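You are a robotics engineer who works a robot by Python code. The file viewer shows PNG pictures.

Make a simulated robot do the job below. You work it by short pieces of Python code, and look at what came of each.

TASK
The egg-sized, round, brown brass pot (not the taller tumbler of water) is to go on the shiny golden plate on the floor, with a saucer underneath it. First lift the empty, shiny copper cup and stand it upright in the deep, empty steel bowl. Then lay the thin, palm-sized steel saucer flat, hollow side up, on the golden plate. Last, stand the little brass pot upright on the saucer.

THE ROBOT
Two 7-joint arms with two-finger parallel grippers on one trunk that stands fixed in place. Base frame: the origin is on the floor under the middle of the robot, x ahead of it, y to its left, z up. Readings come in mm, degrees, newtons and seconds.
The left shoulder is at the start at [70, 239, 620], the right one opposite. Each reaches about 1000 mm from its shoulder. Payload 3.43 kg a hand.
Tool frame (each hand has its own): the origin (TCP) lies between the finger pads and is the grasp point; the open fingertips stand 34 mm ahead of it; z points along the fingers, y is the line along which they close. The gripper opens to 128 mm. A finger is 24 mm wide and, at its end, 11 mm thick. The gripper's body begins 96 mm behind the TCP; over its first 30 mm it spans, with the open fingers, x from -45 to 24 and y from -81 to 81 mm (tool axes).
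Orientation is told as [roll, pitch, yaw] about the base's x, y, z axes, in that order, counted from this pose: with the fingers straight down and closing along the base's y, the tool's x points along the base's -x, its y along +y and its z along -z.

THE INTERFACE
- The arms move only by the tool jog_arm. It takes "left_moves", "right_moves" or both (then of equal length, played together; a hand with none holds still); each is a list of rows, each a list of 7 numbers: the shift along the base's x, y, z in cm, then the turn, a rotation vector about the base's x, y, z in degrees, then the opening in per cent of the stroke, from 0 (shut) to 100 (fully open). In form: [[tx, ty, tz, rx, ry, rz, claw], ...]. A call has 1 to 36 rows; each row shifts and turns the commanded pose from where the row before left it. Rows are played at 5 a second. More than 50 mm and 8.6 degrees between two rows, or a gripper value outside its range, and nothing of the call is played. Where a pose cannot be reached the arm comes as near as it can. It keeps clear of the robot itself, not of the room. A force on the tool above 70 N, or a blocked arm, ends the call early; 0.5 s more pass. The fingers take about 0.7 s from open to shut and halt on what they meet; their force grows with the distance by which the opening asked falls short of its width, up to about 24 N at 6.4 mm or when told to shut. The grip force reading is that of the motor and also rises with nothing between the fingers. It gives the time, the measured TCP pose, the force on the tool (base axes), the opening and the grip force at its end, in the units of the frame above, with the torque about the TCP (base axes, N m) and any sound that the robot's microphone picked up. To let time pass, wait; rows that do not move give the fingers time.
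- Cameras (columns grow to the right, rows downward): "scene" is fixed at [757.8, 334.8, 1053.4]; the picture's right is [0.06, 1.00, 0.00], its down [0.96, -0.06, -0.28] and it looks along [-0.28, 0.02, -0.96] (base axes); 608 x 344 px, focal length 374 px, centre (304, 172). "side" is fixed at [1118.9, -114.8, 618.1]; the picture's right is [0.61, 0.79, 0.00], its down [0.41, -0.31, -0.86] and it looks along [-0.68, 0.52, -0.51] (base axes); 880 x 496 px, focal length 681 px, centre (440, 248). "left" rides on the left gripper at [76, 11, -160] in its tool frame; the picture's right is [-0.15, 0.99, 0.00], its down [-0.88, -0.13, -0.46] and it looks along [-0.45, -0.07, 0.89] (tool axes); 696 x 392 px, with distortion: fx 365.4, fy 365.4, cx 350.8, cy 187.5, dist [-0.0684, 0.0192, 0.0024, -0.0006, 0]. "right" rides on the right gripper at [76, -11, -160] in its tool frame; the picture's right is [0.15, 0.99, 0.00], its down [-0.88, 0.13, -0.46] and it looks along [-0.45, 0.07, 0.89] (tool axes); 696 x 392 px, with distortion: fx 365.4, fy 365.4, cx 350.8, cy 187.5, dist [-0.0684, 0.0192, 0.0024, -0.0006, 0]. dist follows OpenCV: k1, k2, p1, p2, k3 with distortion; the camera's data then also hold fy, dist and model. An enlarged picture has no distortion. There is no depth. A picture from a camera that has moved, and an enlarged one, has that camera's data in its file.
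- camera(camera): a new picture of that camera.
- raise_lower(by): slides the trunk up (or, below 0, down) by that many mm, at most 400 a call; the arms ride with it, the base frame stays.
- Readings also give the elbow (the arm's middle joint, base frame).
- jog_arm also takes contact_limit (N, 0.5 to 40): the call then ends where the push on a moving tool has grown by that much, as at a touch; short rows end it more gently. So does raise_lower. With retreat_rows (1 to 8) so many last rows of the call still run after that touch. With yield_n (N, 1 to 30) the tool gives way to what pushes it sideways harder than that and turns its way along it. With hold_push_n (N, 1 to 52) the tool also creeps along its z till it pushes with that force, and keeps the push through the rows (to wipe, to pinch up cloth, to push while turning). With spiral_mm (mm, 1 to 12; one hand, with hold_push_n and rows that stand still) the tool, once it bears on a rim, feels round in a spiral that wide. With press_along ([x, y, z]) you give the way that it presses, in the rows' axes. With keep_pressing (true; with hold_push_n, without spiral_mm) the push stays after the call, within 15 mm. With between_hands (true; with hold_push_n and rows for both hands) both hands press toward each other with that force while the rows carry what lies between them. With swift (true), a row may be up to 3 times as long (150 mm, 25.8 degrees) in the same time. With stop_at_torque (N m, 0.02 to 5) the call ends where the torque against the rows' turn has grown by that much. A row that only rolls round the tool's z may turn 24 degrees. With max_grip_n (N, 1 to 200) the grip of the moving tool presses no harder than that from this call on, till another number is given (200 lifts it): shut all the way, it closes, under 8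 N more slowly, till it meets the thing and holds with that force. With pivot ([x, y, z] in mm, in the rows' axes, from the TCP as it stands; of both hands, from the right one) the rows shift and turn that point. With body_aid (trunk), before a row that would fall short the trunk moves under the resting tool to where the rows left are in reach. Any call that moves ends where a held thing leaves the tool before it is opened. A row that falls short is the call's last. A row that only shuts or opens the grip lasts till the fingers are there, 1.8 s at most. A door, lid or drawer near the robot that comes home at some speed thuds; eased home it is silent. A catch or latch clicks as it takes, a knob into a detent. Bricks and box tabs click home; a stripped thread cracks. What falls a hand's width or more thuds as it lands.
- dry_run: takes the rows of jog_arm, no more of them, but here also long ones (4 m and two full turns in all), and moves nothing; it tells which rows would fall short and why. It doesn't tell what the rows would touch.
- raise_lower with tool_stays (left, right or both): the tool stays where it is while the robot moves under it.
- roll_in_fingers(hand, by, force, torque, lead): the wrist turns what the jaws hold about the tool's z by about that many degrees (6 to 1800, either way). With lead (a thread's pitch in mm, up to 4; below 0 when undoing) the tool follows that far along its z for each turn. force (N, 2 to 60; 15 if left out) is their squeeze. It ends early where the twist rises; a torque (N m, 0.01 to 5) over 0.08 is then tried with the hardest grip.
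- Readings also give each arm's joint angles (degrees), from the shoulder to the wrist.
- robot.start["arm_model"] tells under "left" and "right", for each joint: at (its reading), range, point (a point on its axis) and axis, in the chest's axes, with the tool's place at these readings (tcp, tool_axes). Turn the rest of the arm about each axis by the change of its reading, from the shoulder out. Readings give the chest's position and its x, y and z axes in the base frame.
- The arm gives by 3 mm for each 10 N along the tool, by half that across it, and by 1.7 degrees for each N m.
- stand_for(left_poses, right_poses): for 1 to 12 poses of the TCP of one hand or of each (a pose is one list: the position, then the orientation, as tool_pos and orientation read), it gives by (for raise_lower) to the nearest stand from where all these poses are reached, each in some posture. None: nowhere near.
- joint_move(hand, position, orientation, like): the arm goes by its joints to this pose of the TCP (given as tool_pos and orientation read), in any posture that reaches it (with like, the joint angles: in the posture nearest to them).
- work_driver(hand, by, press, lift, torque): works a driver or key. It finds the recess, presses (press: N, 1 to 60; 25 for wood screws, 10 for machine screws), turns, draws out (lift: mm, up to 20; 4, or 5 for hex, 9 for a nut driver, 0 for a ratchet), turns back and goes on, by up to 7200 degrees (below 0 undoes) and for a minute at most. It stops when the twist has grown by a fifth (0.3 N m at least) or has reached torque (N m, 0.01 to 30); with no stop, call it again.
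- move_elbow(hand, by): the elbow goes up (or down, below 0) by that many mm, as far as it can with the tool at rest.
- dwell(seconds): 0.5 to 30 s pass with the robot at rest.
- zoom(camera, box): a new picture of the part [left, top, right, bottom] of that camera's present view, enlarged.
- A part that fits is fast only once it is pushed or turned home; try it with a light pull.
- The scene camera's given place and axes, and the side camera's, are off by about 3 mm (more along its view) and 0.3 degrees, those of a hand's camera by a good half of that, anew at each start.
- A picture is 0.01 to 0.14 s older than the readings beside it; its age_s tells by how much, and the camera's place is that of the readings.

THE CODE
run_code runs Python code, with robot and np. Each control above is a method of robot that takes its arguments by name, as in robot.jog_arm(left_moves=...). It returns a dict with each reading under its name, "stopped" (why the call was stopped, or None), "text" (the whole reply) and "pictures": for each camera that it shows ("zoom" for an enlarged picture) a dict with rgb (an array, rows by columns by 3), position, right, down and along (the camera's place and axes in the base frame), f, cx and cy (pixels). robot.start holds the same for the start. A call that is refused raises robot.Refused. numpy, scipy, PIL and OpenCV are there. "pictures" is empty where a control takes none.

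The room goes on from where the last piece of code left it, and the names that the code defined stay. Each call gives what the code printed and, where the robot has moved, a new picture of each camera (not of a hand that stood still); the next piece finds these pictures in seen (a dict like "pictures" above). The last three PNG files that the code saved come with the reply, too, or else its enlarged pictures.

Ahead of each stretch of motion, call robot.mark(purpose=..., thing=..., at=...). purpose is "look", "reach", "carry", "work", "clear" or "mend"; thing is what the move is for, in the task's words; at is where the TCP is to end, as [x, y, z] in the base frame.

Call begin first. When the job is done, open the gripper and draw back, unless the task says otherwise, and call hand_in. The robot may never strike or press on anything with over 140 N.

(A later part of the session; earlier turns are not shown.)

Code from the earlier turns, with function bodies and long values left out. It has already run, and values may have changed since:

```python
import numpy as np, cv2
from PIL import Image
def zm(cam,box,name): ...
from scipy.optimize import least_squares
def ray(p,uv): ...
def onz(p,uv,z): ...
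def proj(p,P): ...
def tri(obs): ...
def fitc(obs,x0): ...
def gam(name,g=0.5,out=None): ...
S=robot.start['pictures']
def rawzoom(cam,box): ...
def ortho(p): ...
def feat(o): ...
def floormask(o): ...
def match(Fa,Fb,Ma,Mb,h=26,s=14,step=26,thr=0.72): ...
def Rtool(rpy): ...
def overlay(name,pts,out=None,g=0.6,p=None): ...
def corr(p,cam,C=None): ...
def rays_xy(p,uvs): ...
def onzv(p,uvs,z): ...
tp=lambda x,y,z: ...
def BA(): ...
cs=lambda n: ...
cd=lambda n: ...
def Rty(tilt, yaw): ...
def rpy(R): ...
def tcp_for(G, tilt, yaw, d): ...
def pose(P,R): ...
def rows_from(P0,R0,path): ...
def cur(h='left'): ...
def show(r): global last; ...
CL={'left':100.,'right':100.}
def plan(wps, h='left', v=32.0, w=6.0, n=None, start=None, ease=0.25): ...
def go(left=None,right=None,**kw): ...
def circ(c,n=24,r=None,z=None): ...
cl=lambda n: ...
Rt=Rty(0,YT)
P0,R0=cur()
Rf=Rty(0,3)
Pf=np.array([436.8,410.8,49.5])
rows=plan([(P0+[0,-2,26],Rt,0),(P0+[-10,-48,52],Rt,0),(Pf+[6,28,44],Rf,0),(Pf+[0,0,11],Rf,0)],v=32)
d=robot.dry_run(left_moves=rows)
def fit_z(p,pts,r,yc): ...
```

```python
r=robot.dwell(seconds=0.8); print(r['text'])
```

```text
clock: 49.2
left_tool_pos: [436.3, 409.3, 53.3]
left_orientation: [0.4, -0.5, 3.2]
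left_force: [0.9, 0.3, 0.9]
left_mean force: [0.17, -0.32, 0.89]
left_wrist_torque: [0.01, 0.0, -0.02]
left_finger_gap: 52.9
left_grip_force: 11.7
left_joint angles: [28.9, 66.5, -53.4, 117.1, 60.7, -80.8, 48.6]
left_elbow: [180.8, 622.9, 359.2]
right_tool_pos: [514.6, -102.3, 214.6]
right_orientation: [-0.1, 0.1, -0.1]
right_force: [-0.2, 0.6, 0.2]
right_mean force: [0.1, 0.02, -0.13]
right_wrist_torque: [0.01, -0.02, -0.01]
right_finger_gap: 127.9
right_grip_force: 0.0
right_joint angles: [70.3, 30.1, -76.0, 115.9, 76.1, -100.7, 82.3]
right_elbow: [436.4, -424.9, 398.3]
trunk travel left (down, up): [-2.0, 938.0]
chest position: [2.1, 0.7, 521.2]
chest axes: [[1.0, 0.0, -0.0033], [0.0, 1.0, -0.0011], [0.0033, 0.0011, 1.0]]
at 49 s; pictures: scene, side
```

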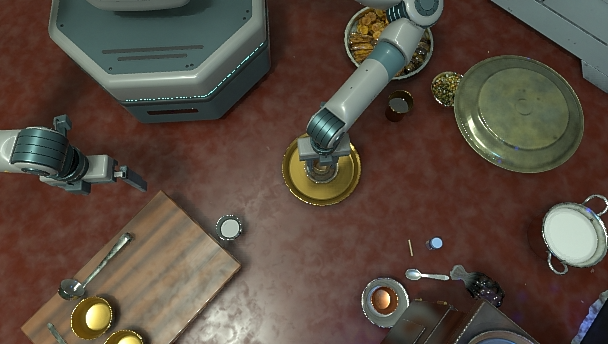

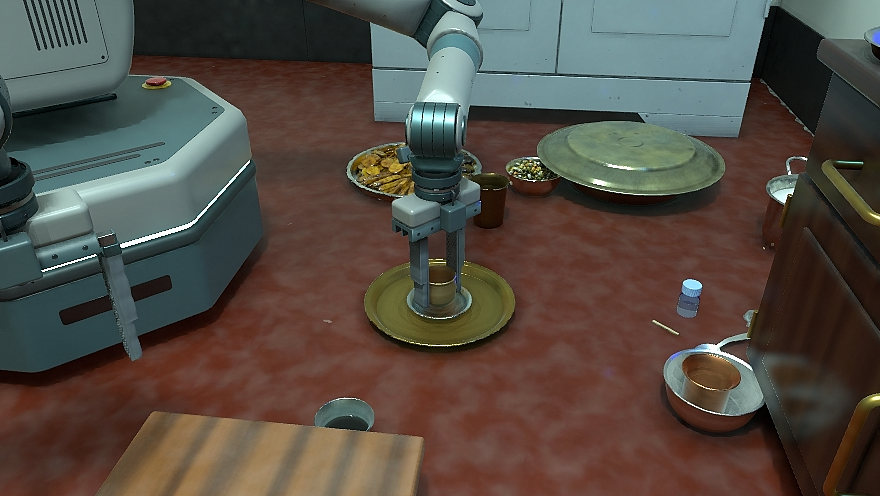

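```python
P0,R0=cur()
Pend=P0+[-25,45,140]
CL['left']=58
rows=plan([(P0+[0,0,30],Rf,62),(P0+[0,2,65],Rf,80),(Pend,Rf,100)],v=26)
d=robot.dry_run(left_moves=rows); print(d['text'])
if 'every row is in reach' in d['text']:
    robot.mark(purpose='clear',thing='brass pot',at=[float(v) for v in Pend])
    go([[0,0,0,0,0,0,58],[0,0,0,0,0,0,58]]+rows)
    zm('side',[355,235,525,355],'sd_end'); zm('scene',[270,120,380,215],'sc_end'); zm('scene',[345,255,455,344],'sc_endb')
```

```text
every row is in reach
stopped: None
  clock 52.1
  left_tool_pos [410.2, 453.3, 194.1]
  left_orientation [-0.2, -0.1, 3.2]
  left_force [-0.2, 1.0, -0.4]
  left_wrist_torque [0.0, 0.0, -0.01]
  left_finger_gap 125.9
  left_grip_force 0.0
  left_joint angles [34.9, 80.7, -45.4, 126.4, 77.8, -86.3, 46.0]
  left_elbow [142.3, 659.9, 458.9]
  right_tool_pos [514.6, -102.4, 214.6]
  chest position [2.1, 0.8, 521.2]
sd_end {'position': array([1118.9, -114.8,  618.1]), 'right': array([0.6102, 0.7922, 0.    ]), 'down': array([ 0.4073, -0.3137, -0.8577]), 'along': array([-0.6795,  0.5234, -0.5141]), 'f': 2816.3, 'cx': 440.0, 'cy': 53.7, 'age_s': 0.061, 'rgb': (496, 880, 3)}
sc_end {'position': array([ 757.8,  334.8, 1053.4]), 'right': array([0.0624, 0.998 , 0.    ]), 'down': array([ 0.9583, -0.06  , -0.2793]), 'along': array([-0.2787,  0.0174, -0.9602]), 'f': 1354.0, 'cx': 228.0, 'cy': 188.3, 'age_s': 0.092, 'rgb': (344, 608, 3)}
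sc_endb {'position': array([ 757.8,  334.8, 1053.4]), 'right': array([0.0624, 0.998 , 0.    ]), 'down': array([ 0.9583, -0.06  , -0.2793]), 'along': array([-0.2787,  0.0174, -0.9602]), 'f': 1445.3, 'cx': -67.1, 'cy': -320.8, 'age_s': 0.092, 'rgb': (344, 608, 3)}
at 52 s; pictures: scene, left, side, sd_end.png, sc_end.png, sc_endb.png
```

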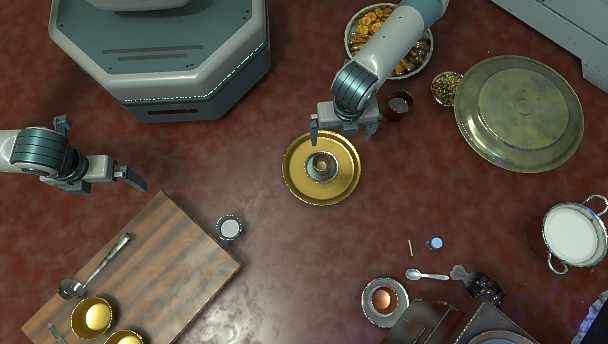

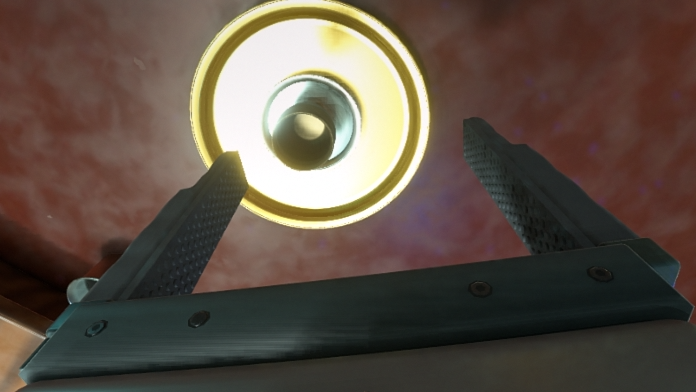

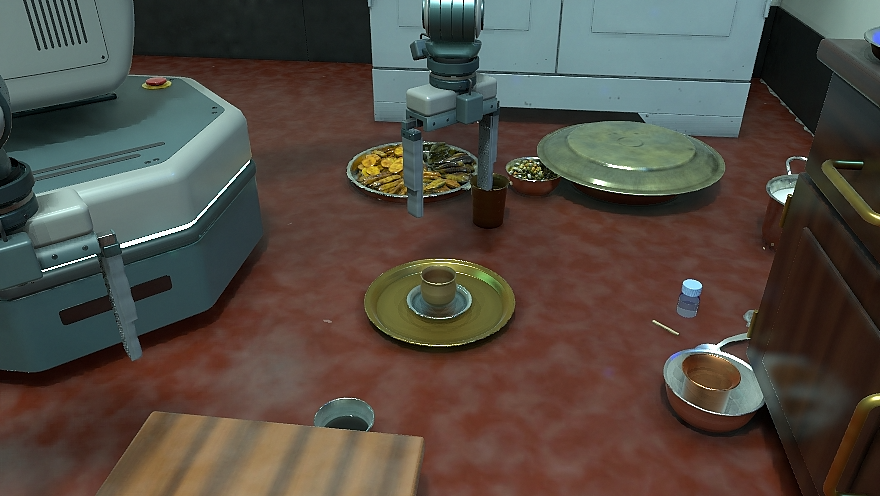

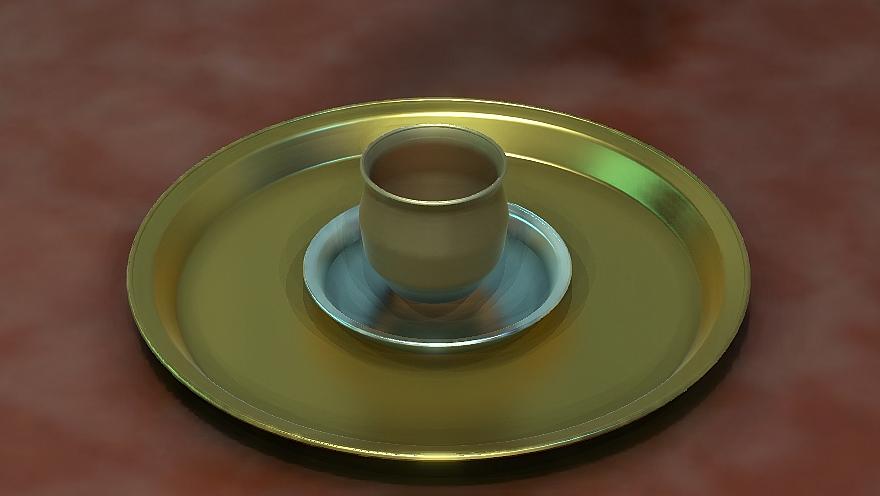

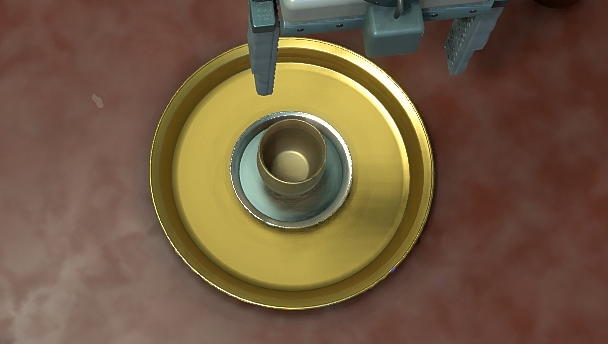

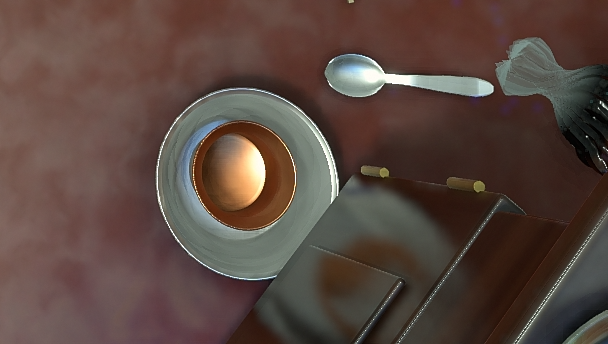

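```python
print('pot',fitc([(cs('sc_end'),[(258,151),(292,119),(326,151),(292,184)]),(cd('sd_end'),[(360,165),(433,124),(507,165),(433,205)])],[438,410,58,27]))
print('saucer',fitc([(cs('sc_end'),[(230,170),(292,111),(353,170),(292,229)]),(cd('sd_end'),[(303,270),(572,270),(437,349)])],[438,410,14,50]))
print('cup',fitc([(cs('sc_endb'),[(192,175),(243,121),(296,176),(245,230)]),(cd('sd_b4'),[(313,220),(380,177),(509,257),(445,301)])],[816,540,61,34]))
for cam in ('scene','side'):
    a=seen[cam]['rgb']
    Image.fromarray(np.vstack([S[cam]['rgb'],a])).save('cmp_'+cam+'.png')
```

```text
pot (array([436.9, 409.1,  59. ,  26.6]), array([-0.4, -0.3, -0. ,  0. ,  0.3,  0.3, -0.2,  0.3]))
saucer (array([437.1, 410.9,  12. ,  49.8]), array([-0.4, -0.2,  0.2,  0.3,  0.4, -0.3, -0.1]))
cup (array([814.1, 538.4,  60.5,  34.1]), array([-0.2, -0.5,  0.2, -0. ,  0.5,  0.1, -0.1,  0.1]))
at 52 s; pictures: cmp_scene.png, cmp_side.png
```

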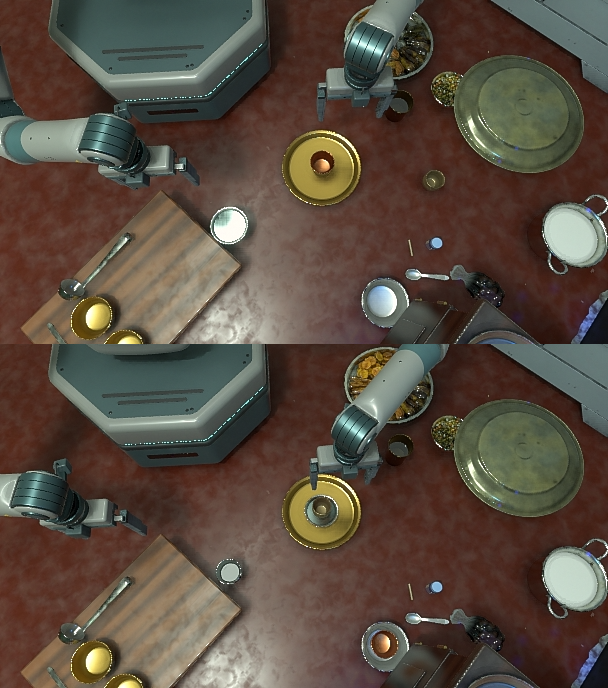

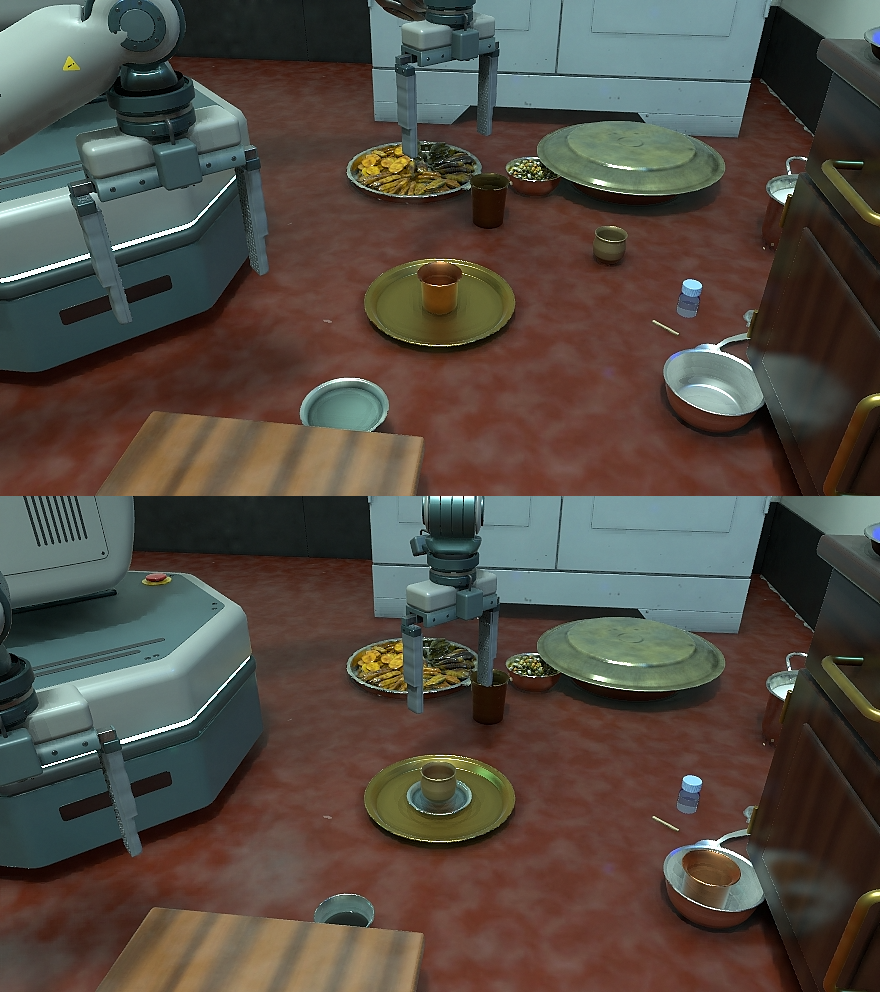

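Request:
hand_in()

```text
Handed in.
```

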